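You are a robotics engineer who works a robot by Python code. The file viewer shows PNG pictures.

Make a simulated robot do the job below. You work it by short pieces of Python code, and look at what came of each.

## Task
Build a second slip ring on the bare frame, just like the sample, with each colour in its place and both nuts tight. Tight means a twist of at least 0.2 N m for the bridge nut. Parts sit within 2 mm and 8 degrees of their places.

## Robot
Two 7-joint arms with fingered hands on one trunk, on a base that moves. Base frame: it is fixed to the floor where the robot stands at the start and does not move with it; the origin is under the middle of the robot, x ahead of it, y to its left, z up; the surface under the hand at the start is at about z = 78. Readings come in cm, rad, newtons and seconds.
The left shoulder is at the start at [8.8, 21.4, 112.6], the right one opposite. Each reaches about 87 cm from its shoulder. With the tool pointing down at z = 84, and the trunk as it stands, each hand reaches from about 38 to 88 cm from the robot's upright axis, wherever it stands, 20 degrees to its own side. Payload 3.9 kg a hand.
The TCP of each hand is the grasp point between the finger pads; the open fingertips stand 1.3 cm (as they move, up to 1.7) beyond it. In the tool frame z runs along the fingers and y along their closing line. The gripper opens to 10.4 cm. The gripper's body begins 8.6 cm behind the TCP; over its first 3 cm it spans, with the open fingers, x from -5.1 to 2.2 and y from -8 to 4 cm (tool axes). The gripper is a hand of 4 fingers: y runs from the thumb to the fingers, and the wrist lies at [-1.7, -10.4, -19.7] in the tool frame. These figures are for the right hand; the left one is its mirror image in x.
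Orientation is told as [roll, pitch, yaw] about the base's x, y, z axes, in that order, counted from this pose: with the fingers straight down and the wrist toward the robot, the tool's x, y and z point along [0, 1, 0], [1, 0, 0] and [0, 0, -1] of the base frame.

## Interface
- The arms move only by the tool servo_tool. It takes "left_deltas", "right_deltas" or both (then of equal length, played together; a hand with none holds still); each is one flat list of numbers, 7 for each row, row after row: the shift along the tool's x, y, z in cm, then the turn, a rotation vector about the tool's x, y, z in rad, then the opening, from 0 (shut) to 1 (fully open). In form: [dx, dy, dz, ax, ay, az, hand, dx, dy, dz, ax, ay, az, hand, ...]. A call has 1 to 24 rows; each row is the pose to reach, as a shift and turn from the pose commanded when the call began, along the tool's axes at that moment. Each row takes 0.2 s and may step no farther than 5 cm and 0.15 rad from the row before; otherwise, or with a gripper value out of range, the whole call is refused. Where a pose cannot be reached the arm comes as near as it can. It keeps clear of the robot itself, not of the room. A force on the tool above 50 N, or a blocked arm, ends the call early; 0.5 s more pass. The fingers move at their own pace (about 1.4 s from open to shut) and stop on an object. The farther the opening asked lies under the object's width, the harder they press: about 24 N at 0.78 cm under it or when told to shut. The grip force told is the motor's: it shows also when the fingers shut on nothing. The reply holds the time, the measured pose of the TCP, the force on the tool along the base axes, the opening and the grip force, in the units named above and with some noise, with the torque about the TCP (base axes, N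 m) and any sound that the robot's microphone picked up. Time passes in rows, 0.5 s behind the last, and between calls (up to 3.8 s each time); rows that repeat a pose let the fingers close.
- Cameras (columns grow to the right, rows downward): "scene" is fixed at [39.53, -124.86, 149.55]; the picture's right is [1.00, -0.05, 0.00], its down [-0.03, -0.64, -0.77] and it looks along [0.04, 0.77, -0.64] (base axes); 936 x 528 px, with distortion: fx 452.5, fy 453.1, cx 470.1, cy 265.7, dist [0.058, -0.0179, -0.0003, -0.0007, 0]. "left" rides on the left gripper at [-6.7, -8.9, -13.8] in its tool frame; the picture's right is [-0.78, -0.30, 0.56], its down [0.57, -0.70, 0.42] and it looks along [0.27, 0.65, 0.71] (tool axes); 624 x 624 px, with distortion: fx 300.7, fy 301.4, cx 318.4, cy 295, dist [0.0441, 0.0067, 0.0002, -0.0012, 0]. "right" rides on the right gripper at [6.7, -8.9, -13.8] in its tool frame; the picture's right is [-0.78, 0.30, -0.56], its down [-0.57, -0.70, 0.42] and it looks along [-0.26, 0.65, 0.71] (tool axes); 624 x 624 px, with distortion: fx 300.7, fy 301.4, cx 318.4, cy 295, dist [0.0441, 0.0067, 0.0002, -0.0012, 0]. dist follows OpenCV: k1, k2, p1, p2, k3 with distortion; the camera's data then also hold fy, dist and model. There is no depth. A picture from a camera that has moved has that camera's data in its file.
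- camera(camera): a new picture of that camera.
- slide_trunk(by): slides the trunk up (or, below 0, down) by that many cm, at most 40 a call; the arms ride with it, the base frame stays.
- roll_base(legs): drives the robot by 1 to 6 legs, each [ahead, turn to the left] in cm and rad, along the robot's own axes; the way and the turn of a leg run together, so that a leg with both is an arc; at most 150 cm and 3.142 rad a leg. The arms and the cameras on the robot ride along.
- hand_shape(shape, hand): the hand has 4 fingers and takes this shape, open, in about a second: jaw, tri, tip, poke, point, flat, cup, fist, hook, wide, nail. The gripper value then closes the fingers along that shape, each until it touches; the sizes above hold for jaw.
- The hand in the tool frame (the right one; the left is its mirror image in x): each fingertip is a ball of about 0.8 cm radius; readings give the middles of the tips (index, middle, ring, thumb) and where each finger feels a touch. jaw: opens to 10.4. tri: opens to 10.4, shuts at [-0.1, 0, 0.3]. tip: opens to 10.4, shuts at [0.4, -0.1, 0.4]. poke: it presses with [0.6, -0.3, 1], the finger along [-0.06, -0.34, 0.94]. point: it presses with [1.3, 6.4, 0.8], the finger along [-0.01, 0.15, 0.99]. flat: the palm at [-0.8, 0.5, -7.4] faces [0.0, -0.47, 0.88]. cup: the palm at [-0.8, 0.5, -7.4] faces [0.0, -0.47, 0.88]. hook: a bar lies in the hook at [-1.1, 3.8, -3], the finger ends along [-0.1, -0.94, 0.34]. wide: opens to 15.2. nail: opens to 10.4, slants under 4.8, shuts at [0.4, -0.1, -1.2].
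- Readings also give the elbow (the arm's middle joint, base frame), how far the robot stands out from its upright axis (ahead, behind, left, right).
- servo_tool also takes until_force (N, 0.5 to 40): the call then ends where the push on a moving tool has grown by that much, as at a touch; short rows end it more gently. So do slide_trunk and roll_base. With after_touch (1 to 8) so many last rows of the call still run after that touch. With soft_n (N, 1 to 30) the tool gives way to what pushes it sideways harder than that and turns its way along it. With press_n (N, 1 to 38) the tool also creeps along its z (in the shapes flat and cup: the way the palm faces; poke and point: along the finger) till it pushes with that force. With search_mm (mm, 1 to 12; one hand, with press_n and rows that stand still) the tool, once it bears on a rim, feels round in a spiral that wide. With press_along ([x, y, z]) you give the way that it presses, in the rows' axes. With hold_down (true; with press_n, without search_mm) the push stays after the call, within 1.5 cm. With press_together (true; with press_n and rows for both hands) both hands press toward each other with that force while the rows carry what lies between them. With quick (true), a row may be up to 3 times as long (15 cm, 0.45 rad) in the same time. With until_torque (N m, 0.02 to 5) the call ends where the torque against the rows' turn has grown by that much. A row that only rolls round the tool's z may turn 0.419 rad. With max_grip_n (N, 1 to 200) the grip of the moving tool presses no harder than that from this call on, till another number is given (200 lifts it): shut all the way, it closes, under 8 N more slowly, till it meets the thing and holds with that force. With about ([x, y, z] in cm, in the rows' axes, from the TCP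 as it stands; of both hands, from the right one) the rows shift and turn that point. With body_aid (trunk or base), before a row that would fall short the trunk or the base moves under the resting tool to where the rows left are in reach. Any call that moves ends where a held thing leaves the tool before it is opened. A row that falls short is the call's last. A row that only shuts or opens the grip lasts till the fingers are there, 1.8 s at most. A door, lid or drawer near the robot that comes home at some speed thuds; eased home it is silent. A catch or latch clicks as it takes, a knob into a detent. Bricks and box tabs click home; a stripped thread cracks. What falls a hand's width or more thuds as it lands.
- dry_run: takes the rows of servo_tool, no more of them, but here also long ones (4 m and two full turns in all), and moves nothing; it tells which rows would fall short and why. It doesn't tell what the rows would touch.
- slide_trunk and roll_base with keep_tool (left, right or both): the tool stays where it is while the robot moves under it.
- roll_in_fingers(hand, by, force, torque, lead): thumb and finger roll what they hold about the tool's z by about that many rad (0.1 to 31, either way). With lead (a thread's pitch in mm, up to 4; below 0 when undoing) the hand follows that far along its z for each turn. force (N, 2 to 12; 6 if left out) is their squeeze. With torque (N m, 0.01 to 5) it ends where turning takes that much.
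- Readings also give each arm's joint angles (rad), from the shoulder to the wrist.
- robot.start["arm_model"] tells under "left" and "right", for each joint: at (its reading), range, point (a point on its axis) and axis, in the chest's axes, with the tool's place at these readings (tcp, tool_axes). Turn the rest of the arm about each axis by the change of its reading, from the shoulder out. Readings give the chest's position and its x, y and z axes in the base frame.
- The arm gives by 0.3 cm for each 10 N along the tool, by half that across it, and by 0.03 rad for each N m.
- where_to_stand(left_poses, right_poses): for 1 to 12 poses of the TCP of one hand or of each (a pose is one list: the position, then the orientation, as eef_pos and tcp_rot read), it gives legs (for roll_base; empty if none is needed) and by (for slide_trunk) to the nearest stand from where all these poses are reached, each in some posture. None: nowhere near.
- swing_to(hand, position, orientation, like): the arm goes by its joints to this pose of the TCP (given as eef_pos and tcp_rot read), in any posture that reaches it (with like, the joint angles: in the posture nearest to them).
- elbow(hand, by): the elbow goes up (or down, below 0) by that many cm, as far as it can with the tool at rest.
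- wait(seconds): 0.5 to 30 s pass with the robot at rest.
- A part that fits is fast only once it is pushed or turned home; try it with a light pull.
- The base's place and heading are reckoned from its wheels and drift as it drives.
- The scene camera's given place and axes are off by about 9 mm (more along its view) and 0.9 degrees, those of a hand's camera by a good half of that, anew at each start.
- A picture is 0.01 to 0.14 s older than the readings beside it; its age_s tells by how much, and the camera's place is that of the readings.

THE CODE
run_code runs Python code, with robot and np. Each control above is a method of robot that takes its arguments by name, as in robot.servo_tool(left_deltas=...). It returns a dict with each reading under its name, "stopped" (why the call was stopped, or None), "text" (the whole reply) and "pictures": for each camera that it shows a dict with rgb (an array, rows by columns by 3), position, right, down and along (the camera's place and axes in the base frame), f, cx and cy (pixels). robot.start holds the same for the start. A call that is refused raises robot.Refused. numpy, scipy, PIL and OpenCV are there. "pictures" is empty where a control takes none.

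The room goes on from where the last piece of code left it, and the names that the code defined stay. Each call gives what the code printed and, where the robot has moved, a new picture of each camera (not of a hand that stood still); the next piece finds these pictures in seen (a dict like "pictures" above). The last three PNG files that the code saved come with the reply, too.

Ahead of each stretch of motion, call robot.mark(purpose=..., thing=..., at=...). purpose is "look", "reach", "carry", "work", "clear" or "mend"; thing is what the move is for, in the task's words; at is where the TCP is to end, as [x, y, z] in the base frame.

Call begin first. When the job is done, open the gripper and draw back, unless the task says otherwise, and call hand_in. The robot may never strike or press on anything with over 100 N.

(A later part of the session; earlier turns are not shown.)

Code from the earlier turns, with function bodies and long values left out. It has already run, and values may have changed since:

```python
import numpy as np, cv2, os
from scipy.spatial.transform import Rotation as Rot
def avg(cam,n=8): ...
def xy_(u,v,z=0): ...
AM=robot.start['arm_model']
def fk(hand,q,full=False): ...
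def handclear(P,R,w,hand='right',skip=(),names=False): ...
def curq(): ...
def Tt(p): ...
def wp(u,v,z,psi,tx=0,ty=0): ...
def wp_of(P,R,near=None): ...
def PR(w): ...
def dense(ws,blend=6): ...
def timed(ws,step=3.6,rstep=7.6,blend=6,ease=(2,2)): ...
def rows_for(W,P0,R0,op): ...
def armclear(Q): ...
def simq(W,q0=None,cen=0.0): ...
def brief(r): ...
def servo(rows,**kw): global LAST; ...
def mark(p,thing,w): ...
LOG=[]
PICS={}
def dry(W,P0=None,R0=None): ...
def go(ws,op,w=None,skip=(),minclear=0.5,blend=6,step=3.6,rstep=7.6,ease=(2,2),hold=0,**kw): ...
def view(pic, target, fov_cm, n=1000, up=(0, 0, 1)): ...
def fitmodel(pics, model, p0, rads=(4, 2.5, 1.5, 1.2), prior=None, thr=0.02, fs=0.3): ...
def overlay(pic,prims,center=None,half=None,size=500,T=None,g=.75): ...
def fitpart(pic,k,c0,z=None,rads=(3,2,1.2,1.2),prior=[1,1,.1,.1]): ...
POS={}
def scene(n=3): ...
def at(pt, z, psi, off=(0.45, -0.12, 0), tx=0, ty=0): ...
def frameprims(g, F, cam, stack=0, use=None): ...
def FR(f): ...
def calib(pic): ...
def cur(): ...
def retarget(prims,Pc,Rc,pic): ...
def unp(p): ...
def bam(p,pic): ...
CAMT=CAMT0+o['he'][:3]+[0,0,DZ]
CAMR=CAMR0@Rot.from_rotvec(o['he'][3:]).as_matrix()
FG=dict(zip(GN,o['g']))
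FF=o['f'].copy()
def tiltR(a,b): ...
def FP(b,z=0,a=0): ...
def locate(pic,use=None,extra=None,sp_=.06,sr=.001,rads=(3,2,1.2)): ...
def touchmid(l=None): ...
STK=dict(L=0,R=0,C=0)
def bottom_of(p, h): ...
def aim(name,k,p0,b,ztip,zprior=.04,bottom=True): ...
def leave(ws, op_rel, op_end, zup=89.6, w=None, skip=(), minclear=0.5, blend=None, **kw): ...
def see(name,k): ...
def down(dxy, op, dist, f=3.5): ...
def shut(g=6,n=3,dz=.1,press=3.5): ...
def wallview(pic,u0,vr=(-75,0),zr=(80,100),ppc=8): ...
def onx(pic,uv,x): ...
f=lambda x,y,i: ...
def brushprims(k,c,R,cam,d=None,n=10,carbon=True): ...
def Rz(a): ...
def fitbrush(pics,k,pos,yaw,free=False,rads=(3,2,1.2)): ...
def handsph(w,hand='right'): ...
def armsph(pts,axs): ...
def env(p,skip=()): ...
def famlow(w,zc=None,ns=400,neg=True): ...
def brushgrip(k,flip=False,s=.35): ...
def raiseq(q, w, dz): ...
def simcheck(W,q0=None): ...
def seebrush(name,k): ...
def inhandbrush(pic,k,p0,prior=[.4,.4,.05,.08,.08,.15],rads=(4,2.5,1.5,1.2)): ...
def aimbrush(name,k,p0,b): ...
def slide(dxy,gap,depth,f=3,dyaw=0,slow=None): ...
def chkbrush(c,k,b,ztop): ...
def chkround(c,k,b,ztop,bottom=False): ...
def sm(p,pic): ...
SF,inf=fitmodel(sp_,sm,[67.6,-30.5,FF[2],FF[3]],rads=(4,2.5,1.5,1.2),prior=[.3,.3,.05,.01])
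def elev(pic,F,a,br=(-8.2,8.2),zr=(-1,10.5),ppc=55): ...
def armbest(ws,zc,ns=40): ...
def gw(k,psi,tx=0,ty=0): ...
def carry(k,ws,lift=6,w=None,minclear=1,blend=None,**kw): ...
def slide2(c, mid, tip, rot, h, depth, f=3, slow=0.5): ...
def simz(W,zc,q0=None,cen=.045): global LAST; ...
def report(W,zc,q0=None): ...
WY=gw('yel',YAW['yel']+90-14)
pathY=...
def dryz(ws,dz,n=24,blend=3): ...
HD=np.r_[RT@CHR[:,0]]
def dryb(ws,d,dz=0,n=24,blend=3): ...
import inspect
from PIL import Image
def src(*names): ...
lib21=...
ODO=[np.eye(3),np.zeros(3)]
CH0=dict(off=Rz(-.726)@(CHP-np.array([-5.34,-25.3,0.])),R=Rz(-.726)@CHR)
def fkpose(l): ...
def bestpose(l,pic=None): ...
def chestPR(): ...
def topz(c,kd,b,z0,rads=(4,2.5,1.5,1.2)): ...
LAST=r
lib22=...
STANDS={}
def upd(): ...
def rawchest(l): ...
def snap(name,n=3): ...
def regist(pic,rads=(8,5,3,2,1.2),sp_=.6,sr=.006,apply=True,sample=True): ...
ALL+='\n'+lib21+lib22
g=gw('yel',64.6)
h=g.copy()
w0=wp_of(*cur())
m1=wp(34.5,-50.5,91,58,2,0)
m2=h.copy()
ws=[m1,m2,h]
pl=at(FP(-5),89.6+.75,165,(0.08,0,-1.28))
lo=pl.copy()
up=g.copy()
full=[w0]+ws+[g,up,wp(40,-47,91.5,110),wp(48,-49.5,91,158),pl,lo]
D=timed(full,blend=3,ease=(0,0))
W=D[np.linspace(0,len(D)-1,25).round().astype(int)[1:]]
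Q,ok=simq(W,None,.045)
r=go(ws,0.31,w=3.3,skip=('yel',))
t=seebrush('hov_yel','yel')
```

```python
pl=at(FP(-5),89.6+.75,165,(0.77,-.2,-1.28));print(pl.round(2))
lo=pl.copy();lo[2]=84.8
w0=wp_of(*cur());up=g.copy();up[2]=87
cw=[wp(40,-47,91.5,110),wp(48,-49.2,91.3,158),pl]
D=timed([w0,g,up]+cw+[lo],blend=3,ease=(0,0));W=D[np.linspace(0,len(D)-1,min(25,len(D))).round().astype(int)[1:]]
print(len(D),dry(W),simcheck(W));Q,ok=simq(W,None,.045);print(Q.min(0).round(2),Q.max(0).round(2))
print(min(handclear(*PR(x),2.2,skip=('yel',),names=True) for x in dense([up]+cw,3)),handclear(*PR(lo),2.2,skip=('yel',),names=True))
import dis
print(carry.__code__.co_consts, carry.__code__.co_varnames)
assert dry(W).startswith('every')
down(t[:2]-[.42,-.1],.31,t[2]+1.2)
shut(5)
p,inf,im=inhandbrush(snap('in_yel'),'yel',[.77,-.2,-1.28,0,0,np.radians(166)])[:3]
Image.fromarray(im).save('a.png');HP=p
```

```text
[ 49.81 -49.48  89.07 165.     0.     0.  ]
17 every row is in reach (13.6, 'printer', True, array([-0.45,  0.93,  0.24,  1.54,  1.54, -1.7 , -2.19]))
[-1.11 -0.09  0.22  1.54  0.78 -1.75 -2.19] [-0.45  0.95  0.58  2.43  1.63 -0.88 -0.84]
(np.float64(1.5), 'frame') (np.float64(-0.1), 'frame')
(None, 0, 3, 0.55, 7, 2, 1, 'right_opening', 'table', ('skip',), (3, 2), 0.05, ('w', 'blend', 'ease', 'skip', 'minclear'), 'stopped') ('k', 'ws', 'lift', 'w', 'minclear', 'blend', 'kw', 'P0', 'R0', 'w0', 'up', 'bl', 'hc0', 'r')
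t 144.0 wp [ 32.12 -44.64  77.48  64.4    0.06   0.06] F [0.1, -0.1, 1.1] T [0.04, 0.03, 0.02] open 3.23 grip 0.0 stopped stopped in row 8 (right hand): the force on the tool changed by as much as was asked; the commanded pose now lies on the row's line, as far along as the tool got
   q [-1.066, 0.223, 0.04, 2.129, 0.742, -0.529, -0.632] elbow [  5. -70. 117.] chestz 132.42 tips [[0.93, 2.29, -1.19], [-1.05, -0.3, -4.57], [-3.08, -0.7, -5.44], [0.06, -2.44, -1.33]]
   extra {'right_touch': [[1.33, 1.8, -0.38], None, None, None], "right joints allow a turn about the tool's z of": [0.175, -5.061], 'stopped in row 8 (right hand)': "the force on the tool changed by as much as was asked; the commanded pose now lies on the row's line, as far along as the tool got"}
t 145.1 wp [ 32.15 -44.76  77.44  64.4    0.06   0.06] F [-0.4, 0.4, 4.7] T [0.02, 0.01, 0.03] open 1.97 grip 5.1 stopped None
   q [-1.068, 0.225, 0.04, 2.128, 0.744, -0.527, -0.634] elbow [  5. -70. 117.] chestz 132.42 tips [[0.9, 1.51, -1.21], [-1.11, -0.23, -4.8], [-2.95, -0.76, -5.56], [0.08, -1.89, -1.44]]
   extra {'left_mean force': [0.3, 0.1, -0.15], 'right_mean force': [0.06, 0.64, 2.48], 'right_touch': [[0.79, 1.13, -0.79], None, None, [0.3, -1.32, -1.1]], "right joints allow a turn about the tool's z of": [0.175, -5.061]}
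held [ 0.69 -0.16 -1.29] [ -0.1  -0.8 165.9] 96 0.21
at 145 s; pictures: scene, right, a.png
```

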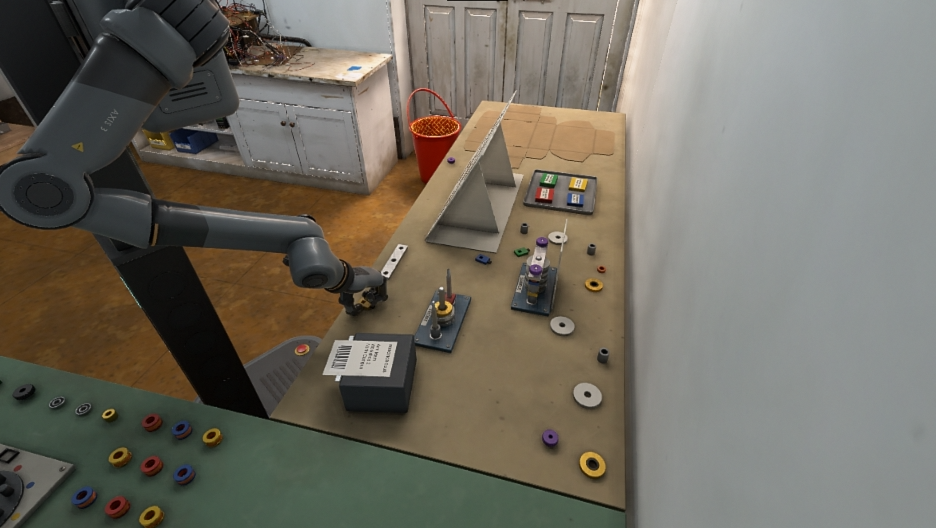

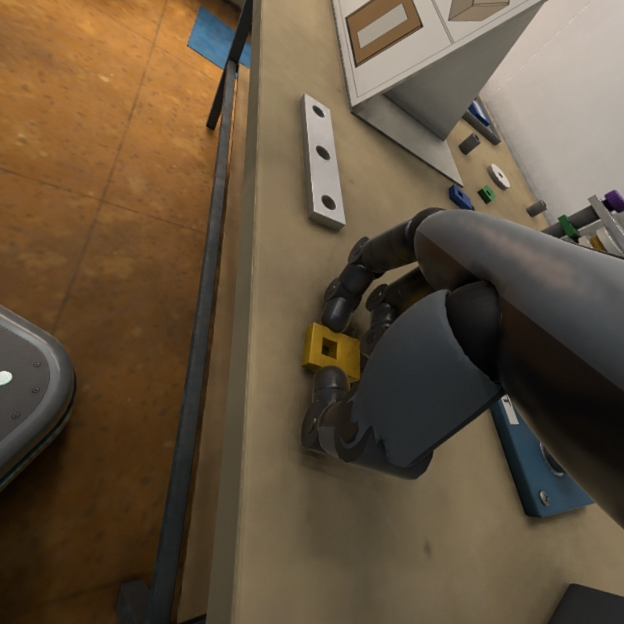

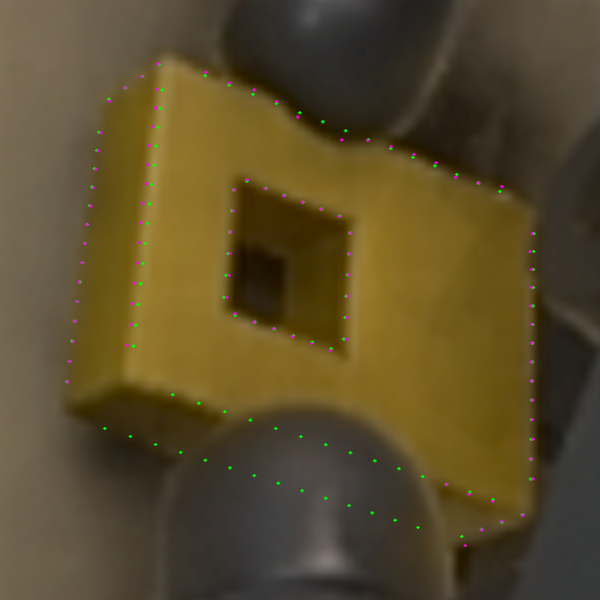

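```python
pl=at(FP(-5),89.55+.78,165.1,tuple(HP[:3]))
cw=[wp(40,-47,91.3,110),wp(48,-49.2,91.0,158),pl]
mark('carry','yellow brush',np.r_[pl[:2],84.9])
r=carry('yel',cw,lift=7)
print(upd())
d=regist(snap('reg_yel'),apply=True,rads=(5,3,2,1.2),sp_=.3,sr=.003);Image.open('a.png').save('b.png')
out=aimbrush('aim_yel','yel',HP,-5)
```

```text
rows 18 clear (np.float64(1.4), 'frame') every row is in reach arm (7.6, 'printer', True, array([-0.54,  1.03,  0.3 ,  1.65,  1.66, -1.7 , -2.13]))
t 149.1 wp [ 49.87 -49.31  88.67 165.24  -0.34   0.  ] F [-1.0, 0.2, -0.1] T [-0.04, 0.04, 0.02] open 1.77 grip 4.7 stopped None
   q [-0.527, 1.009, 0.309, 1.642, 1.648, -1.726, -2.129] elbow [ 32. -67. 120.] chestz 132.5 tips [[0.78, 1.55, -1.15], [-1.07, -0.31, -5.6], [-2.93, -0.54, -6.35], [0.08, -1.89, -1.44]]
   extra {'right_touch': [[0.68, 0.86, -1.16], None, None, [0.16, -1.26, -1.19]], "right joints allow a turn about the tool's z of": [2.967, -1.571]}
   arm clear [np.float64(17.58708150221523), 'frame']
(4, array([-19.13, -37.23]), np.float64(0.7268))
regist [-0.03 -0.01] -0.0002 -0.0 [ 0.  0. -0.] 69 328 0.1 hand shift [-0.03 -0.03 -0.  ]
locate aim_yel [-0.  0. -0.] [0. 0. 0.] 68 0.1
held [ 0.72 -0.19 -1.28] [  0.3   0.  165.5] 55 0.11
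under [ 0.72 -0.19 -0.48] tip [ 0.88 -0.19  0.24] shift [ 0.16 -0.    0.72] yaw to add -0.6 touch [[0.68, 0.86, -1.16], None, None, [0.16, -1.26, -1.19]]
at 149 s; pictures: scene, right, b.png, a.png
```

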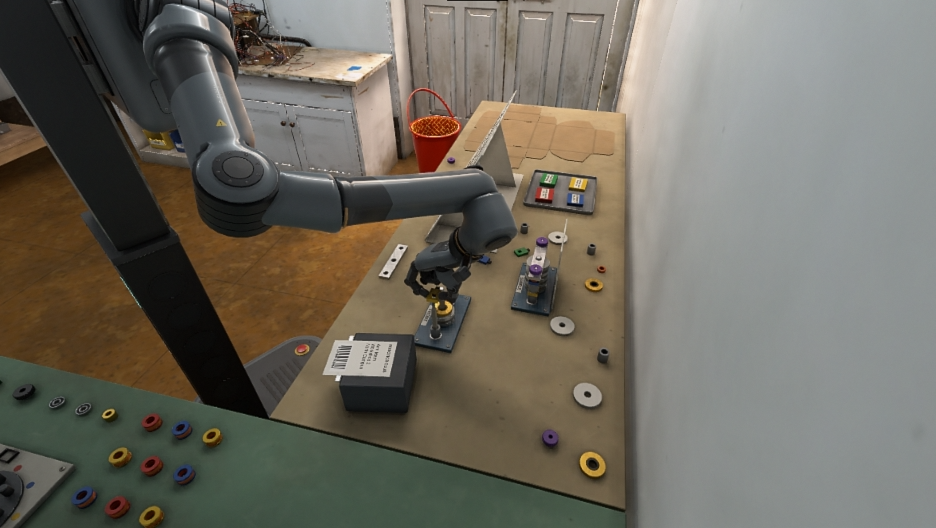

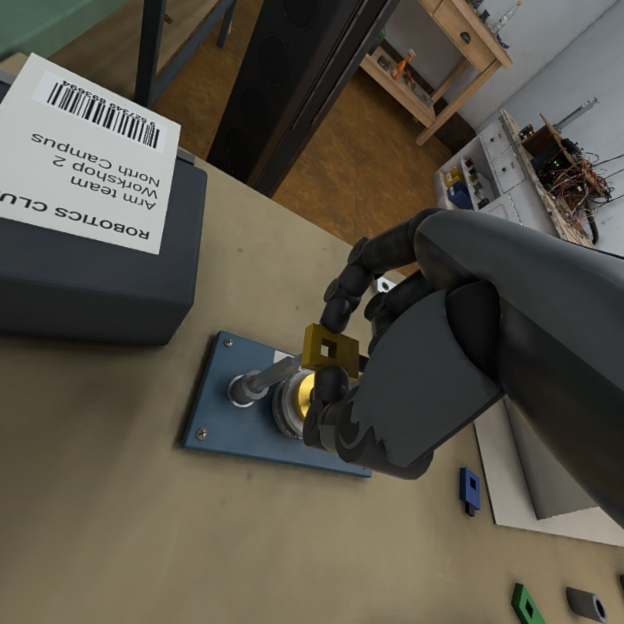

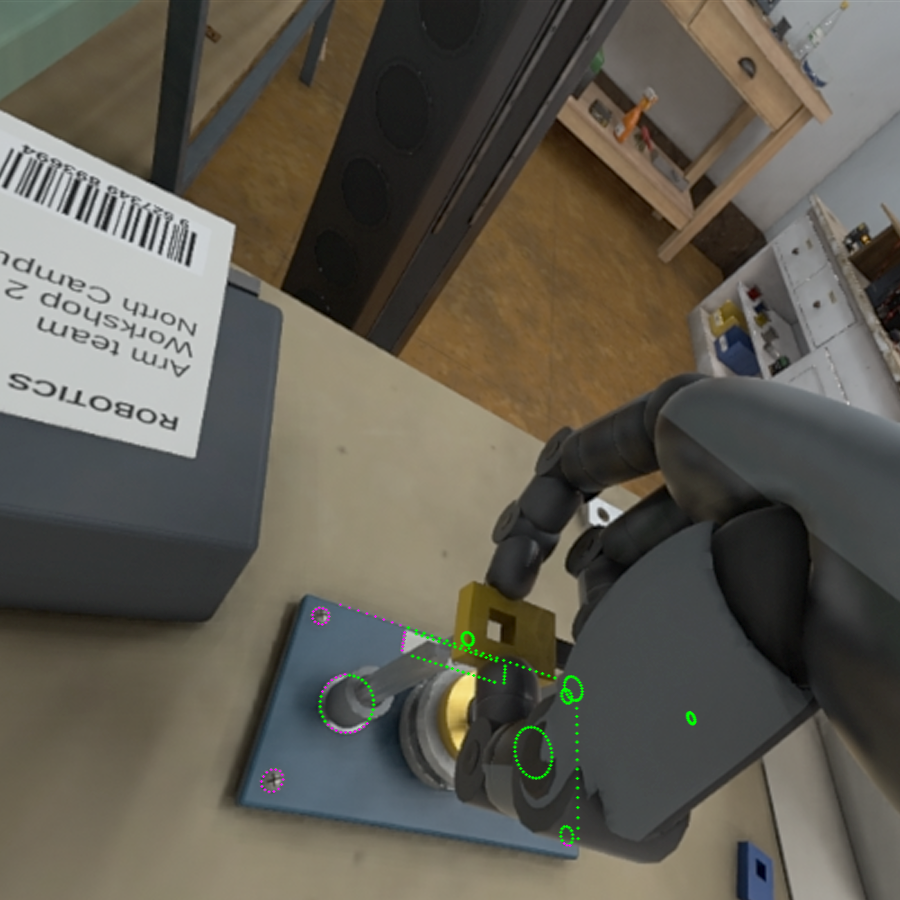

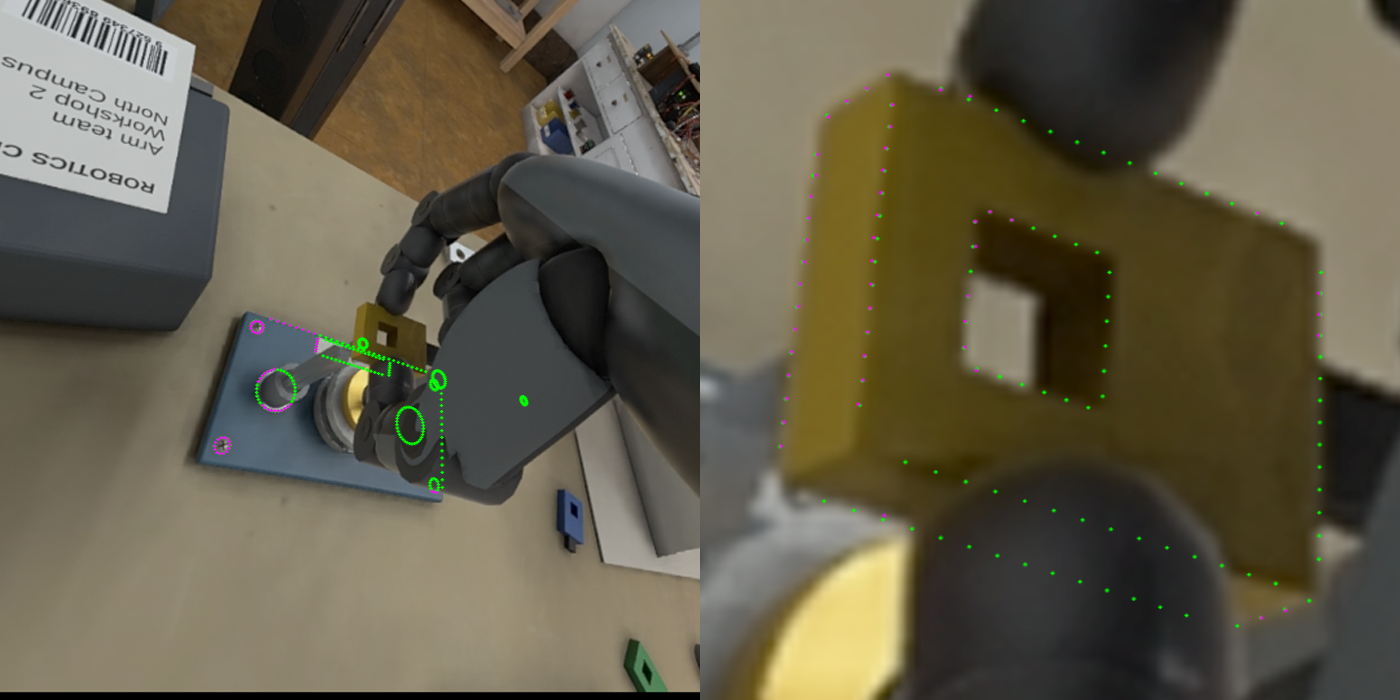

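```python
def peek(f,*a,**k):
    global servo
    s0=servo;cap=[]
    def fake(rows,**kw): cap.append((np.array(rows).reshape(-1,7),kw));return dict(LAST)
    servo=fake
    try: f(*a,**k)
    finally: servo=s0
    for r_,kw in cap: print(r_.round(3),kw)
    return cap
np.set_printoptions(suppress=True,linewidth=150)
print(len(out),out[0]);_=peek(slide,out[0][:2],out[0][2],3.8,dyaw=-.6)
_=peek(slide,out[0][:2],out[0][2],3.8,dyaw=-.6,slow=2.2)
w0=wp_of(*cur())
for z in [87,86,85.4,85,84.8]:
    w=w0.copy();w[2]=z;w[1]-=.15;print(z,handclear(*PR(w),2.0,names=True),handclear(*PR(w),3.2,names=True))
print(handsph(2.0,'right').round(2)[:40])
```

```text
4 [ 0.16406823 -0.00075366  0.71990721]
[[ 0.164 -0.004  0.57   0.    -0.     0.01   0.   ]
 [ 0.164 -0.006  0.87   0.    -0.     0.01   0.   ]
 [ 0.164 -0.008  1.17   0.    -0.     0.01   0.   ]
 [ 0.164 -0.011  1.57   0.    -0.     0.01   0.   ]
 [ 0.165 -0.013  2.016  0.    -0.     0.01   0.   ]
 [ 0.165 -0.016  2.462  0.    -0.     0.01   0.   ]
 [ 0.165 -0.019  2.908  0.    -0.     0.01   0.   ]
 [ 0.165 -0.022  3.354  0.    -0.     0.01   0.   ]
 [ 0.165 -0.025  3.8    0.    -0.     0.01   0.   ]] {'until_force': 3}
[[ 0.164 -0.004  0.57   0.    -0.     0.01   0.   ]
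 [ 0.164 -0.006  0.87   0.    -0.     0.01   0.   ]
 [ 0.164 -0.008  1.17   0.    -0.     0.01   0.   ]
 [ 0.164 -0.011  1.57   0.    -0.     0.01   0.   ]
 [ 0.165 -0.018  2.685  0.    -0.     0.01   0.   ]
 [ 0.165 -0.025  3.8    0.    -0.     0.01   0.   ]] {'until_force': 3}
87 (np.float64(0.7), 'frame') (np.float64(1.2), 'frame')
86 (np.float64(0.4), 'frame') (np.float64(0.8), 'frame')
85.4 (np.float64(0.4), 'frame') (np.float64(0.4), 'frame')
85 (np.float64(0.0), 'frame') (np.float64(0.0), 'frame')
84.8 (np.float64(-0.1), 'frame') (np.float64(-0.1), 'frame')
[[  0.05  -1.8   -1.25   0.85]
 [  0.07  -2.66  -1.6    0.93]
 [  0.08  -3.52  -1.95   1.02]
 [  0.1   -4.38  -2.3    1.1 ]
 [  0.1   -4.52  -3.2    1.17]
 [  0.1   -4.66  -4.1    1.23]
 [  0.1   -4.8   -5.     1.3 ]
 [  0.07  -4.33  -6.5    1.5 ]
 [  0.03  -3.87  -8.     1.7 ]
 [  0.    -3.4   -9.5    1.9 ]
 [  0.95   1.8   -1.25   0.75]
 [  0.98   2.22  -1.37   0.8 ]
 [  1.02   2.65  -1.48   0.85]
 [  1.05   3.07  -1.6    0.9 ]
 [  1.08   3.67  -2.27   0.93]
 [  1.12   4.28  -2.93   0.97]
 [  1.15   4.88  -3.6    1.  ]
 [  1.17   4.19  -5.17   1.1 ]
 [  1.18   3.49  -6.73   1.2 ]
 [  1.2    2.8   -8.3    1.3 ]
 [ -1.1   -0.33  -4.6    0.75]
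 [ -1.1    0.08  -3.75   0.8 ]
 [ -1.1    0.5   -2.9    0.85]
 [ -1.1    1.98  -2.85   0.9 ]
 [ -1.1    3.45  -2.8    0.95]
 [ -1.1    3.12  -5.55   1.12]
 [ -1.1    2.8   -8.3    1.3 ]
 [ -3.    -0.7   -5.4    0.75]
 [ -3.1   -0.25  -4.5    0.8 ]
 [ -3.2    0.2   -3.6    0.85]
 [ -3.32   1.7   -3.55   0.9 ]
 [ -3.45   3.2   -3.5    0.95]
 [ -3.53   2.85  -6.05   1.12]
 [ -3.6    2.5   -8.6    1.3 ]
 [  0.3    1.6   -9.3    2.  ]
 [  0.3    0.07 -10.3    2.07]
 [  0.3   -1.47 -11.3    2.13]
 [  0.3   -3.   -12.3    2.2 ]
 [ -0.17  -4.17 -13.2    2.57]
 [ -0.64  -5.33 -14.1    2.93]]
at 149 s; pictures: none, as the robot has not moved
```

```python
r=slide(out[0][:2],out[0][2],3.4,dyaw=-.6)
p,inf,im=inhandbrush(snap('on_yel'),'yel',out[1] if len(np.ravel(out[1]))==6 else HP)[:3]
c=locate(PICS['on_yel'])
print((xy_(*FP(-5,7.5))-c['P'])@c['R'])
Image.fromarray(view(c,xy_(*FP(-5,7)),9,900)['rgb'] if isinstance(view(c,xy_(*FP(-5,7)),9,900),dict) else view(c,xy_(*FP(-5,7)),9,900)).save('a.png')
```

```text
t 151.1 wp [ 49.86 -49.69  85.41 164.9    0.11  -0.17] F [0.3, 0.0, -0.8] T [0.01, -0.01, -0.01] open 1.7 grip 4.5 stopped None
   q [-0.482, 0.974, 0.237, 1.566, 1.595, -1.676, -2.178] elbow [ 31. -66. 118.] chestz 132.5 tips [[0.77, 1.34, -1.19], [-1.07, -0.31, -5.6], [-2.93, -0.54, -6.35], [-0.05, -1.89, -1.35]]
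   extra {'right_touch': [[0.61, 0.89, -0.89], None, None, [0.24, -1.29, -1.13]], "right joints allow a turn about the tool's z of": [2.793, -1.571]}
held [ 0.75 -0.29 -1.27] [ -1.8  -0.3 166.9] 48 0.14
locate on_yel [ 0.01  0.06 -0.  ] [ 0.0001 -0.0001 -0.    ] 70 0.16
[ 0.60927633 -0.15297947 -1.00527954]
at 151 s; pictures: scene, right, a.png
```

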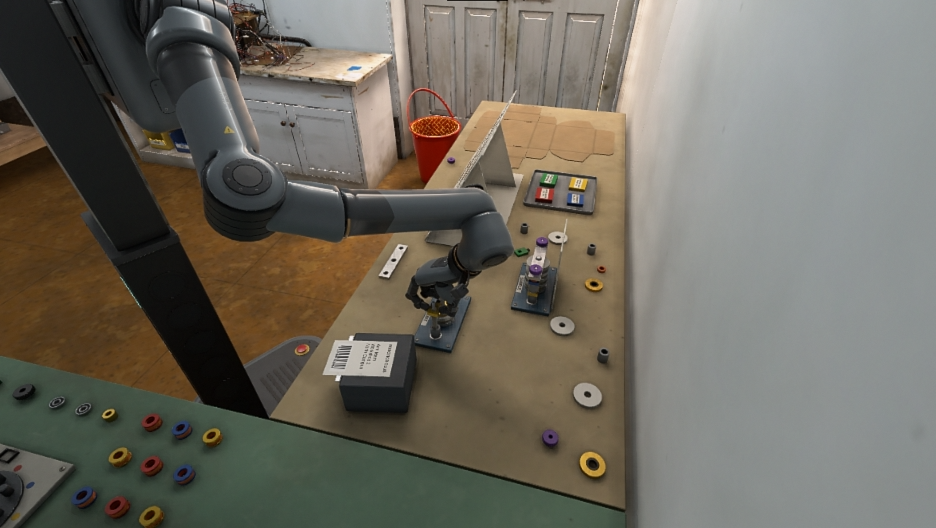

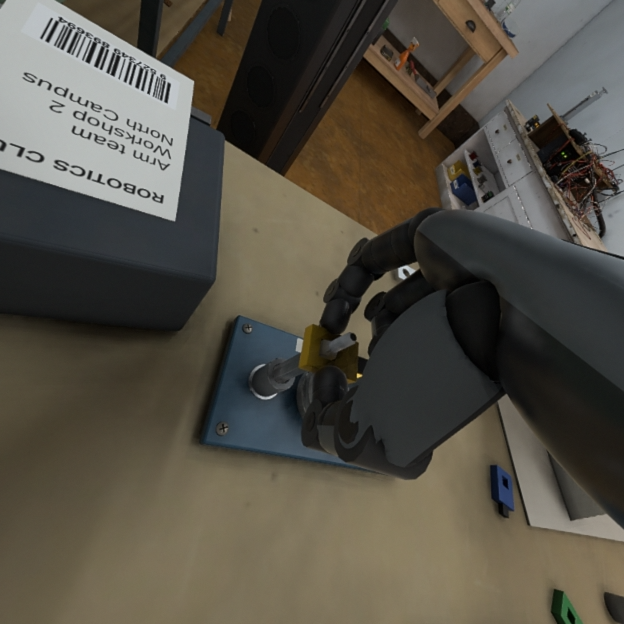

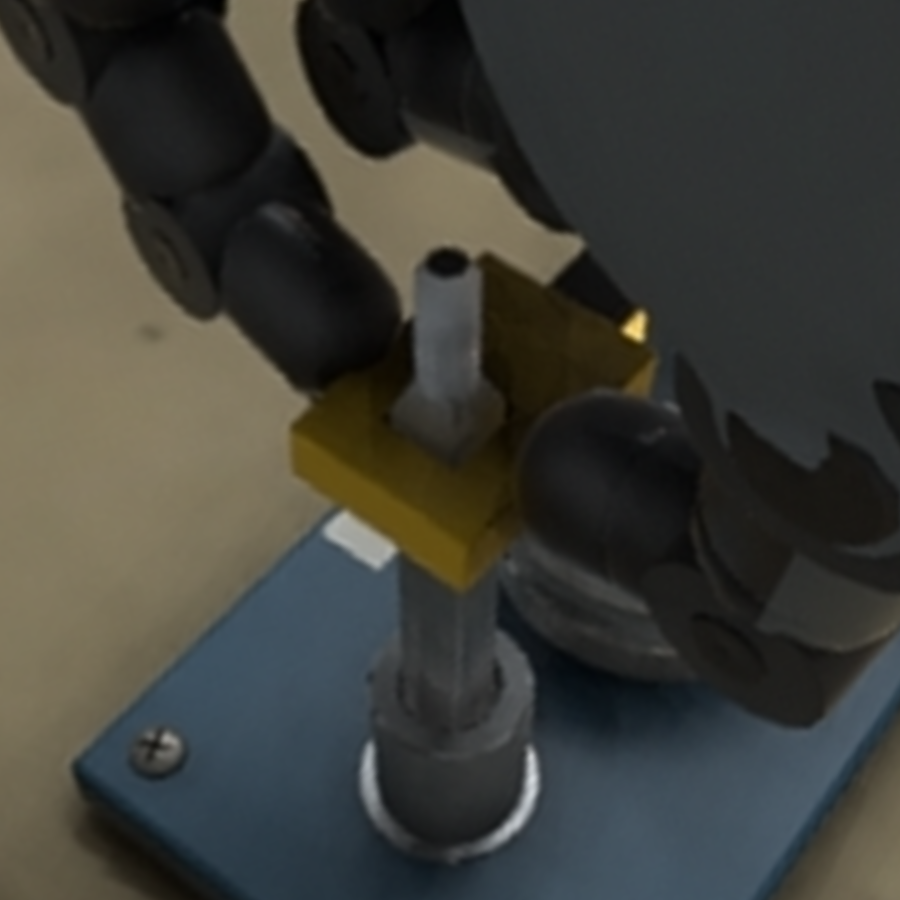

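```python
lib23='''
from contextlib import contextmanager
@contextmanager
def moved(fwd=0,dz=0):
    global chestPR
    c0=chestPR;c,Rc=c0();c2=c+Rc[:,0]*fwd+[0,0,dz]
    chestPR=lambda:(c2,Rc)
    try: yield
    finally: chestPR=c0
def evalpath(ws,fwd=0,dz=0,dodry=True,q0=None):
    # ws: world waypoints, after the base has gone fwd and the trunk dz (the hand rides along)
    sh=np.r_[np.array(HD[:2])*fwd,dz,0,0,0];w0=wp_of(*cur(),ws[0][3])
    D=timed([w0+sh]+list(ws),blend=3,ease=(0,0))
    with moved(fwd,dz):
        Q,ok=simq(D,q0,.045);cl,nm,sc,el=armclear(Q)
    i=cl.argmin();t=''
    if dodry:
        W=D[np.linspace(0,len(D)-1,min(25,len(D))).round().astype(int)[1:]]-sh;t=dry(W);t='OK' if t.startswith('every') else t[28:110]
    return bool(ok.all()),round(float(cl[i]),1),nm[i],Q[-1].round(2),t
'''
exec(lib23);ALL+='\n'+lib23
HOV=wp(50.2,-45.4,92,60)
cand={'disc4':[15,-15,-45],'disc2':[30,60,90],'ring4':[-60,-40],'ring2':[-70],'disc1':[45,120],'sp1':[100,130],'sp2':[0,75],'sp3':[15],'or1':[-45],'blu':[56],'nut1':[10,-30]}
for fwd,dz in [(0,0),(0,-8),(0,-16),(18,-8),(18,-16)]:
    print('---',fwd,dz)
    for k,ps in cand.items():
        o=[]
        for psi in ps:
            g=gw(k,psi);u=g.copy();u[2]=91 if POS[k][1]<-38 or POS[k][0]<60 else 97;m=(HOV+u)/2;m[2]=u[2]+1
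            e=evalpath([HOV,m,u,g],fwd,dz,dodry=False);o.append((psi,e[0],e[1],e[2]))
        print(k,o)
```

```text
--- 0 0
disc4 [(15, False, 5.8, 'printer'), (-15, False, 10.0, 'card'), (-45, False, 6.5, 'card')]
disc2 [(30, True, 4.7, 'card'), (60, False, 5.7, 'card'), (90, False, 8.8, 'wall')]
ring4 [(-60, False, 3.2, 'frame'), (-40, False, 11.4, 'wall')]
ring2 [(-70, False, -2.9, 'sign')]
disc1 [(45, False, -2.0, 'sign'), (120, False, 5.1, 'card')]
sp1 [(100, False, -1.7, 'sign'), (130, False, 1.5, 'sign')]
sp2 [(0, False, -1.1, 'sign'), (75, False, 3.3, 'sample')]
sp3 [(15, False, 5.4, 'card')]
or1 [(-45, False, -2.2, 'sign')]
blu [(56, True, 4.7, 'sign')]
nut1 [(10, False, 11.4, 'printer'), (-30, True, 9.4, 'printer')]
--- 0 -8
disc4 [(15, True, 8.9, 'frame'), (-15, True, 7.3, 'frame'), (-45, True, 5.3, 'card')]
disc2 [(30, True, 5.6, 'sample'), (60, True, 5.9, 'card'), (90, False, 6.8, 'wall')]
ring4 [(-60, False, 8.7, 'wall'), (-40, False, 7.8, 'table')]
ring2 [(-70, False, -4.6, 'strut')]
disc1 [(45, True, -0.4, 'sign'), (120, False, 3.7, 'sign')]
sp1 [(100, True, 0.2, 'sign'), (130, False, -1.2, 'sign')]
sp2 [(0, False, -0.9, 'sign'), (75, False, 2.8, 'card')]
sp3 [(15, True, 5.5, 'card')]
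or1 [(-45, False, -3.7, 'sign')]
blu [(56, True, 5.6, 'sign')]
nut1 [(10, True, 8.9, 'frame'), (-30, True, 6.5, 'printer')]
--- 0 -16
disc4 [(15, True, 3.1, 'frame'), (-15, True, 3.1, 'frame'), (-45, True, 3.2, 'frame')]
disc2 [(30, True, 3.2, 'frame'), (60, True, 3.2, 'frame'), (90, True, 3.2, 'frame')]
ring4 [(-60, True, 3.2, 'frame'), (-40, True, 3.1, 'frame')]
ring2 [(-70, False, 1.4, 'card')]
disc1 [(45, True, 1.1, 'sign'), (120, False, 3.1, 'frame')]
sp1 [(100, True, 1.1, 'sign'), (130, False, -0.7, 'sign')]
sp2 [(0, True, 1.5, 'sign'), (75, False, 1.3, 'card')]
sp3 [(15, True, 3.2, 'frame')]
or1 [(-45, False, -2.5, 'sign')]
blu [(56, True, 3.1, 'frame')]
nut1 [(10, True, 3.1, 'frame'), (-30, True, 3.2, 'frame')]
--- 18 -8
disc4 [(15, True, -0.1, 'card'), (-15, True, -0.1, 'card'), (-45, True, -0.0, 'card')]
disc2 [(30, True, -0.0, 'card'), (60, True, -0.0, 'card'), (90, True, -0.0, 'card')]
ring4 [(-60, False, -0.0, 'card'), (-40, False, -0.0, 'card')]
ring2 [(-70, True, -0.0, 'card')]
disc1 [(45, True, -0.3, 'sign'), (120, True, -0.0, 'card')]
sp1 [(100, True, -0.0, 'card'), (130, True, -0.0, 'card')]
sp2 [(0, True, -0.0, 'card'), (75, True, -0.1, 'card')]
sp3 [(15, True, -0.0, 'card')]
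or1 [(-45, True, -0.0, 'card')]
blu [(56, False, -0.0, 'card')]
nut1 [(10, True, -0.1, 'card'), (-30, True, -0.0, 'card')]
--- 18 -16
disc4 [(15, True, -2.8, 'sample'), (-15, True, -2.8, 'sample'), (-45, True, -2.8, 'sample')]
disc2 [(30, True, -2.7, 'sample'), (60, True, -2.8, 'sample'), (90, True, -2.8, 'sample')]
ring4 [(-60, True, -2.8, 'sample'), (-40, True, -2.8, 'sample')]
ring2 [(-70, False, -2.8, 'sample')]
disc1 [(45, False, -2.8, 'sample'), (120, True, -2.8, 'sample')]
sp1 [(100, False, -2.7, 'sample'), (130, True, -2.7, 'sample')]
sp2 [(0, False, -2.8, 'sample'), (75, True, -2.8, 'sample')]
sp3 [(15, True, -2.8, 'sample')]
or1 [(-45, False, -2.8, 'sample')]
blu [(56, False, -2.7, 'sample')]
nut1 [(10, True, -2.8, 'sample'), (-30, True, -2.8, 'sample')]
at 151 s; pictures: none, as the robot has not moved
```

```python
gD=gw('disc4',15);gR=gw('ring4',-50)
def up_(g,z): u=g.copy();u[2]=z;return u
for psi in [-70,-60,-50,-40,-30,-20,0]:
    print('ring4',psi,[handclear(*PR(gw('ring4',psi,tx,0)),4.8,skip=('table','ring4'),names=True) for tx in (0,6,-6)])
for psi in [0,10,15,20,25,30]:
    print('sp3',psi,[handclear(*PR(gw('sp3',psi,tx,0)),2.8,skip=('table','sp3'),names=True) for tx in (0,8,-8)])
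for psi in [0,15,30,45]:
    print('disc4',psi,[handclear(*PR(gw('disc4',psi,tx,0)),4.9,skip=('table','disc4'),names=True) for tx in (0,)])
C=wp(50.2,-45.4,88.6,48);C2=up_(C,83.5);Rp=wp(50.1,-50.6,90,35);Rp2=up_(Rp,84)
for dz in [-10,-12,-14,-16]:
    w0=wp_of(*cur(),165)
    # first leg at present trunk
    Q,ok=simq(timed([w0,up_(w0,90.6),wp(62,-54,95,100),up_(gD,80-dz)],ease=(0,0)),None,.045);q=Q[-1];print(dz,ok.all(),q.round(2))
    with moved(0,dz):
        for nm,ws in [('D',[up_(gD,80),gD,up_(gD,86),up_(C,91),C2]),('R',[C2,up_(C,91),up_(gR,86),gR,up_(gR,86),up_(C,91),C2]),('S',[C2,up_(C,91),up_(gw('sp3',20),87),gw('sp3',20),up_(gw('sp3',20),87),up_(Rp,92),Rp2])]:
            Q,ok=simq(timed(ws,blend=3,ease=(0,0)),q,.045);q=Q[-1];cl,n_,sc,el=armclear(Q);i=cl.argmin()
            print('  ',nm,ok.all(),round(cl[i],1),n_[i],np.round(np.min(sc),1),Q.min(0).round(2),Q.max(0).round(2))
```

```text
ring4 -70 [(np.float64(1.2), 'wall'), (np.float64(0.7), 'wall'), (np.float64(1.7), 'wall')]
ring4 -60 [(np.float64(1.8), 'wall'), (np.float64(1.7), 'wall'), (np.float64(2.0), 'wall')]
ring4 -50 [(np.float64(1.0), 'wall'), (np.float64(0.9), 'wall'), (np.float64(1.1), 'nut1')]
ring4 -40 [(np.float64(0.3), 'nut1'), (np.float64(0.2), 'wall'), (np.float64(0.2), 'nut1')]
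ring4 -30 [(np.float64(-0.2), 'nut1'), (np.float64(-0.4), 'wall'), (np.float64(-0.3), 'nut1')]
ring4 -20 [(np.float64(-0.5), 'wall'), (np.float64(-0.7), 'wall'), (np.float64(-0.4), 'nut1')]
ring4 0 [(np.float64(-0.6), 'wall'), (np.float64(-0.8), 'wall'), (np.float64(-0.4), 'wall')]
sp3 0 [(np.float64(-0.7), 'wall'), (np.float64(-1.0), 'wall'), (np.float64(-0.3), 'wall')]
sp3 10 [(np.float64(-0.5), 'wall'), (np.float64(-0.8), 'wall'), (np.float64(-0.1), 'wall')]
sp3 15 [(np.float64(-0.3), 'wall'), (np.float64(-0.6), 'wall'), (np.float64(0.0), 'wall')]
sp3 20 [(np.float64(-0.1), 'wall'), (np.float64(-0.5), 'wall'), (np.float64(0.2), 'wall')]
sp3 25 [(np.float64(0.0), 'wall'), (np.float64(-0.7), 'wall'), (np.float64(0.3), 'wall')]
sp3 30 [(np.float64(-0.2), 'wall'), (np.float64(-0.8), 'wall'), (np.float64(0.1), 'wall')]
disc4 0 [(np.float64(0.8), 'wall')]
disc4 15 [(np.float64(1.2), 'wall')]
disc4 30 [(np.float64(2.0), 'wall')]
disc4 45 [(np.float64(2.0), 'wall')]
-10 True [-0.12  1.03  0.34  0.86  1.08 -0.72 -0.08]
   D True 10.9 frame 10.4 [-1.02  0.56  0.37  0.91  0.84 -0.92 -0.05] [-0.16  1.06  0.67  2.36  1.08 -0.75  0.13]
   R True 10.0 wall 10.6 [-1.12  0.57 -0.71  0.33  0.25 -1.18 -0.  ] [ 0.23  1.56  0.71  2.37  1.2  -0.64  1.68]
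   S True 7.1 card 8.8 [-1.12  0.46  0.1   0.73  0.74 -0.89 -0.07] [ 0.14  1.14  0.7   2.4   1.09 -0.71  0.33]
-12 True [-0.18  1.05  0.37  0.93  1.08 -0.75 -0.03]
   D True 10.9 frame 10.4 [-1.02  0.56  0.39  0.98  0.87 -0.97 -0.02] [-0.21  1.09  0.72  2.39  1.08 -0.78  0.14]
   R True 9.1 printer 8.9 [-1.01  0.41  0.35  0.37  0.26 -1.23 -0.14] [ 0.19  1.06  0.77  2.41  0.99 -0.91  1.1 ]
   S True 7.2 card 6.8 [-0.92  0.26  0.35  0.8   0.76 -1.18 -0.11] [ 0.14  1.    0.8   2.44  0.96 -0.83  0.14]
-14 True [-0.23  1.07  0.39  1.    1.08 -0.78  0.01]
   D True 10.9 frame 10.4 [-1.02  0.56  0.42  1.04  0.9  -1.02 -0.02] [-0.26  1.11  0.78  2.42  1.09 -0.81  0.15]
   R True 9.0 printer 9.3 [-1.    0.45  0.4   0.55  0.32 -1.25 -0.1 ] [ 0.08  1.06  0.79  2.44  1.03 -0.98  1.11]
   S True 7.1 card 7.2 [-0.94  0.29  0.34  0.88  0.79 -1.2  -0.07] [ 0.09  1.05  0.85  2.47  1.01 -0.86  0.18]
-16 True [-0.27  1.09  0.42  1.05  1.09 -0.81  0.04]
   D True 10.9 frame 10.4 [-1.02  0.56  0.45  1.08  0.94 -1.07 -0.01] [-0.3   1.14  0.84  2.45  1.11 -0.84  0.16]
   R True 8.3 printer 9.4 [-1.    0.45  0.42  0.65  0.36 -1.29 -0.09] [ 0.01  1.09  0.84  2.46  1.07 -1.03  1.12]
   S True 7.1 card 8.7 [-1.12  0.45  0.35  0.94  0.85 -1.25 -0.05] [ 0.06  1.08  0.9   2.48  1.05 -0.9   0.19]
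at 151 s; pictures: none, as the robot has not moved
```

```python
lib24='''
def up_(g,z): u=np.array(g,float).copy();u[2]=z;return u
def leave(ws,op_rel,op_end,zup=89.6,w=None,skip=(),minclear=.5,blend=None,rstep=7.6,test=False,**kw):
    P0,R0=cur();w0=wp_of(P0,R0,ws[0][3]);up=w0.copy();up[2]=zup+1.0
    path=[w0,up]+list(ws);bl=[1.0]+(list(blend) if blend is not None else [6]*(len(ws)-1))
    W=timed(path,rstep=rstep,blend=bl,ease=(2,2));n=len(W)
    k=int(np.argmax(W[:,2]>zup-.5))+1
    ops=np.r_[op_rel,[op_rel]*k,[op_end]*(n-k)];W=np.vstack([w0,W])
    rows=rows_for(W,P0,R0,ops);rows[:6]=[0.]*6
    D=dense(path,bl);D=D[np.argmax(D[:,2]>zup):]
    hc=min(handclear(*PR(x),w or op_end*10.4,skip=skip,names=True) for x in D[::2])
    print('rows',len(W),'clear',hc);assert len(W)<=24
    t=robot.dry_run(right_deltas=rows)['text'].split('\\n')[0];ac=simcheck(W);print(t,'arm',ac)
    if test: return W
    assert ac[0]>1.5 and t.startswith('every row') and hc[0]>=minclear
    r=servo(rows,**kw);print('   arm clear',[x[0] for x in armclear(curq())[:2]]);return r
def trunk(by,**kw):
    global LAST
    r=robot.slide_trunk(by=by,**kw);LAST=r;LOG.append({k:v for k,v in r.items() if k!='pictures'});brief(r);return r
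'''
exec(lib24);ALL+='\n'+lib24
STK['R']=3.3
gD=gw('disc4',30);hD=up_(gD,gD[2]+2.4)
ws=[wp(60,-53,93,115),up_(hD,hD[2]+13)]
W=leave(ws,.29,.475,rstep=8.3,test=True)
with moved(0,-13):
    q=simq(W,None,.045)[0][-1]
Q,ok=simq(W,None,.045);print(Q[-1].round(2))
print(min(handclear(*PR(up_(hD,z)),4.9,skip=('disc4',),names=True) for z in np.arange(hD[2],hD[2]+13)))
mark('reach','white disc',gD)
r=leave(ws,.29,.475,rstep=8.3)
```

```text
rows 21 clear (np.float64(2.8), 'frame')
every row is in reach arm (10.8, 'wall', True, array([-0.08,  1.11,  0.38,  0.75,  1.37, -0.85, -0.55]))
[-0.08  1.11  0.38  0.75  1.37 -0.85 -0.55]
(np.float64(2.0), 'wall')
rows 21 clear (np.float64(2.8), 'frame')
every row is in reach arm (10.8, 'wall', True, array([-0.08,  1.11,  0.38,  0.75,  1.37, -0.85, -0.55]))
t 156.6 wp [ 80.93 -57.24  92.8   29.79   0.23   0.29] F [0.2, 0.2, 0.4] T [0.0, -0.01, 0.02] open 4.91 grip 0.1 stopped None
   q [-0.068, 1.1, 0.415, 0.75, 1.335, -0.871, -0.548] elbow [ 39. -59. 120.] chestz 132.61 tips [[0.94, 3.02, -1.12], [-1.09, -0.32, -4.61], [-3.02, -0.69, -5.36], [0.09, -3.38, -1.22]]
   extra {"right joints allow a turn about the tool's z of": [1.745, 0.0]}
   arm clear [np.float64(10.77289131003154), 'wall']
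at 157 s; pictures: scene, right
```

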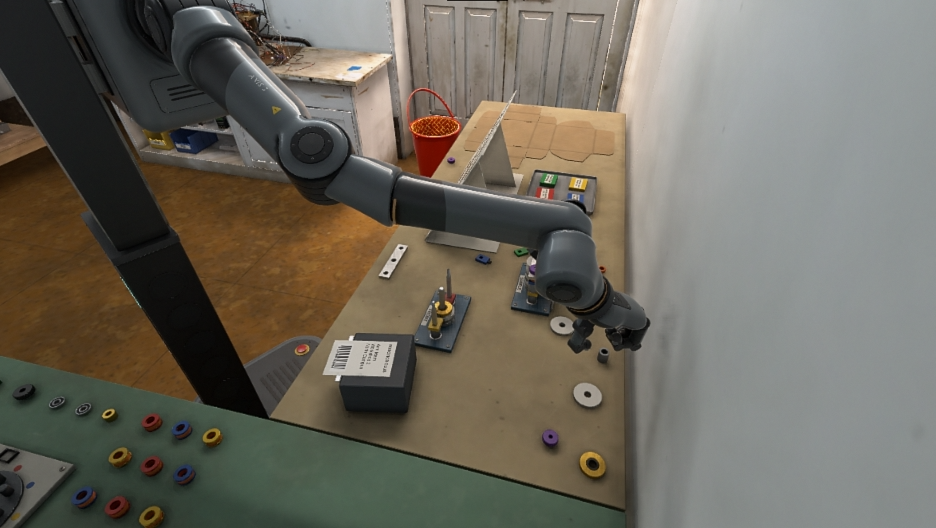

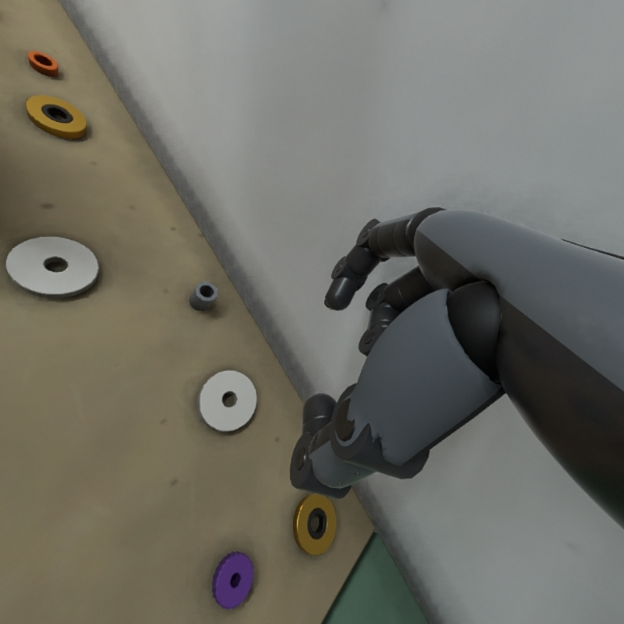

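```python
print(upd())
c=calib(snap('over_disc4'))
for k in ['disc4','disc2','sp3','ring4','nut1']:
    X_,r_,inf,im=fitpart(c,k,xy_(*POS[k]),rads=(4,2.5,1.2,1.2));print(k,Tt(X_).round(2),POS[k].round(2),r_.round(2),inf['n'],round(inf['rms'],2))
s=scene(4)
def vw(*a,**k):
    v=view(*a,**k);return v['rgb'] if isinstance(v,dict) else v
e1=elev(s,FF,0);e2=elev(s,SF,0)
Image.fromarray(np.hstack([vw(s,xy_(*FP(0,4)),20,700),vw(s,xy_(67.6,-30.5,83),20,700)])).save('a.png')
with moved(0,-13): print([x[0] for x in armclear(curq())[:2]])
mark('reach','white disc',gD)
r=trunk(-13)
X_,t=see('hov_disc4','disc4');Image.open('a.png').save('b.png')
Image.fromarray(np.hstack([vw(s,xy_(*FP(0,4)),20,700),vw(s,xy_(67.6,-30.5,83),20,700)])).save('a.png')
```

```text
(6, array([-19.12, -37.22]), np.float64(0.7267))
disc4 [ 80.59 -56.72  78.86] [ 80.64 -56.91  78.86] [2.5  0.65] 104 0.13
disc2 [ 74.71 -40.8   78.86] [ 74.73 -40.94  78.86] [2.49 0.66] 104 0.13
sp3 [ 83.09 -47.33  80.46] [ 83.15 -47.5   80.46] [0.99 0.61] 84 0.11
ring4 [ 81.88 -69.53  78.86] [ 81.95 -69.71  78.86] [2.04 1.  ] 79 0.24
nut1 [ 74.92 -66.89  79.46] [ 74.94 -67.13  79.46] [1.29 0.3 ] 44 0.11
[np.float64(10.773193288841426), 'wall']
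t 158.7 wp [ 80.88 -57.17  80.04  29.91   0.23   0.17] F [-0.1, -0.7, 0.0] T [-0.04, 0.04, 0.01] open 4.91 grip 0.0 stopped None
   q [-0.091, 1.117, 0.386, 0.766, 1.372, -0.855, -0.534] elbow [ 39. -60. 108.] chestz 119.49 tips [[0.94, 3.02, -1.12], [-1.09, -0.32, -4.61], [-3.02, -0.69, -5.36], [0.09, -3.38, -1.22]]
disc4 at [ 80.7  -56.71  78.86] was [ 80.64 -56.91  78.86] [2.53 0.66] 97 0.14 tool [0.56 0.13 1.27]
at 159 s; pictures: scene, right, left, b.png, a.png
```

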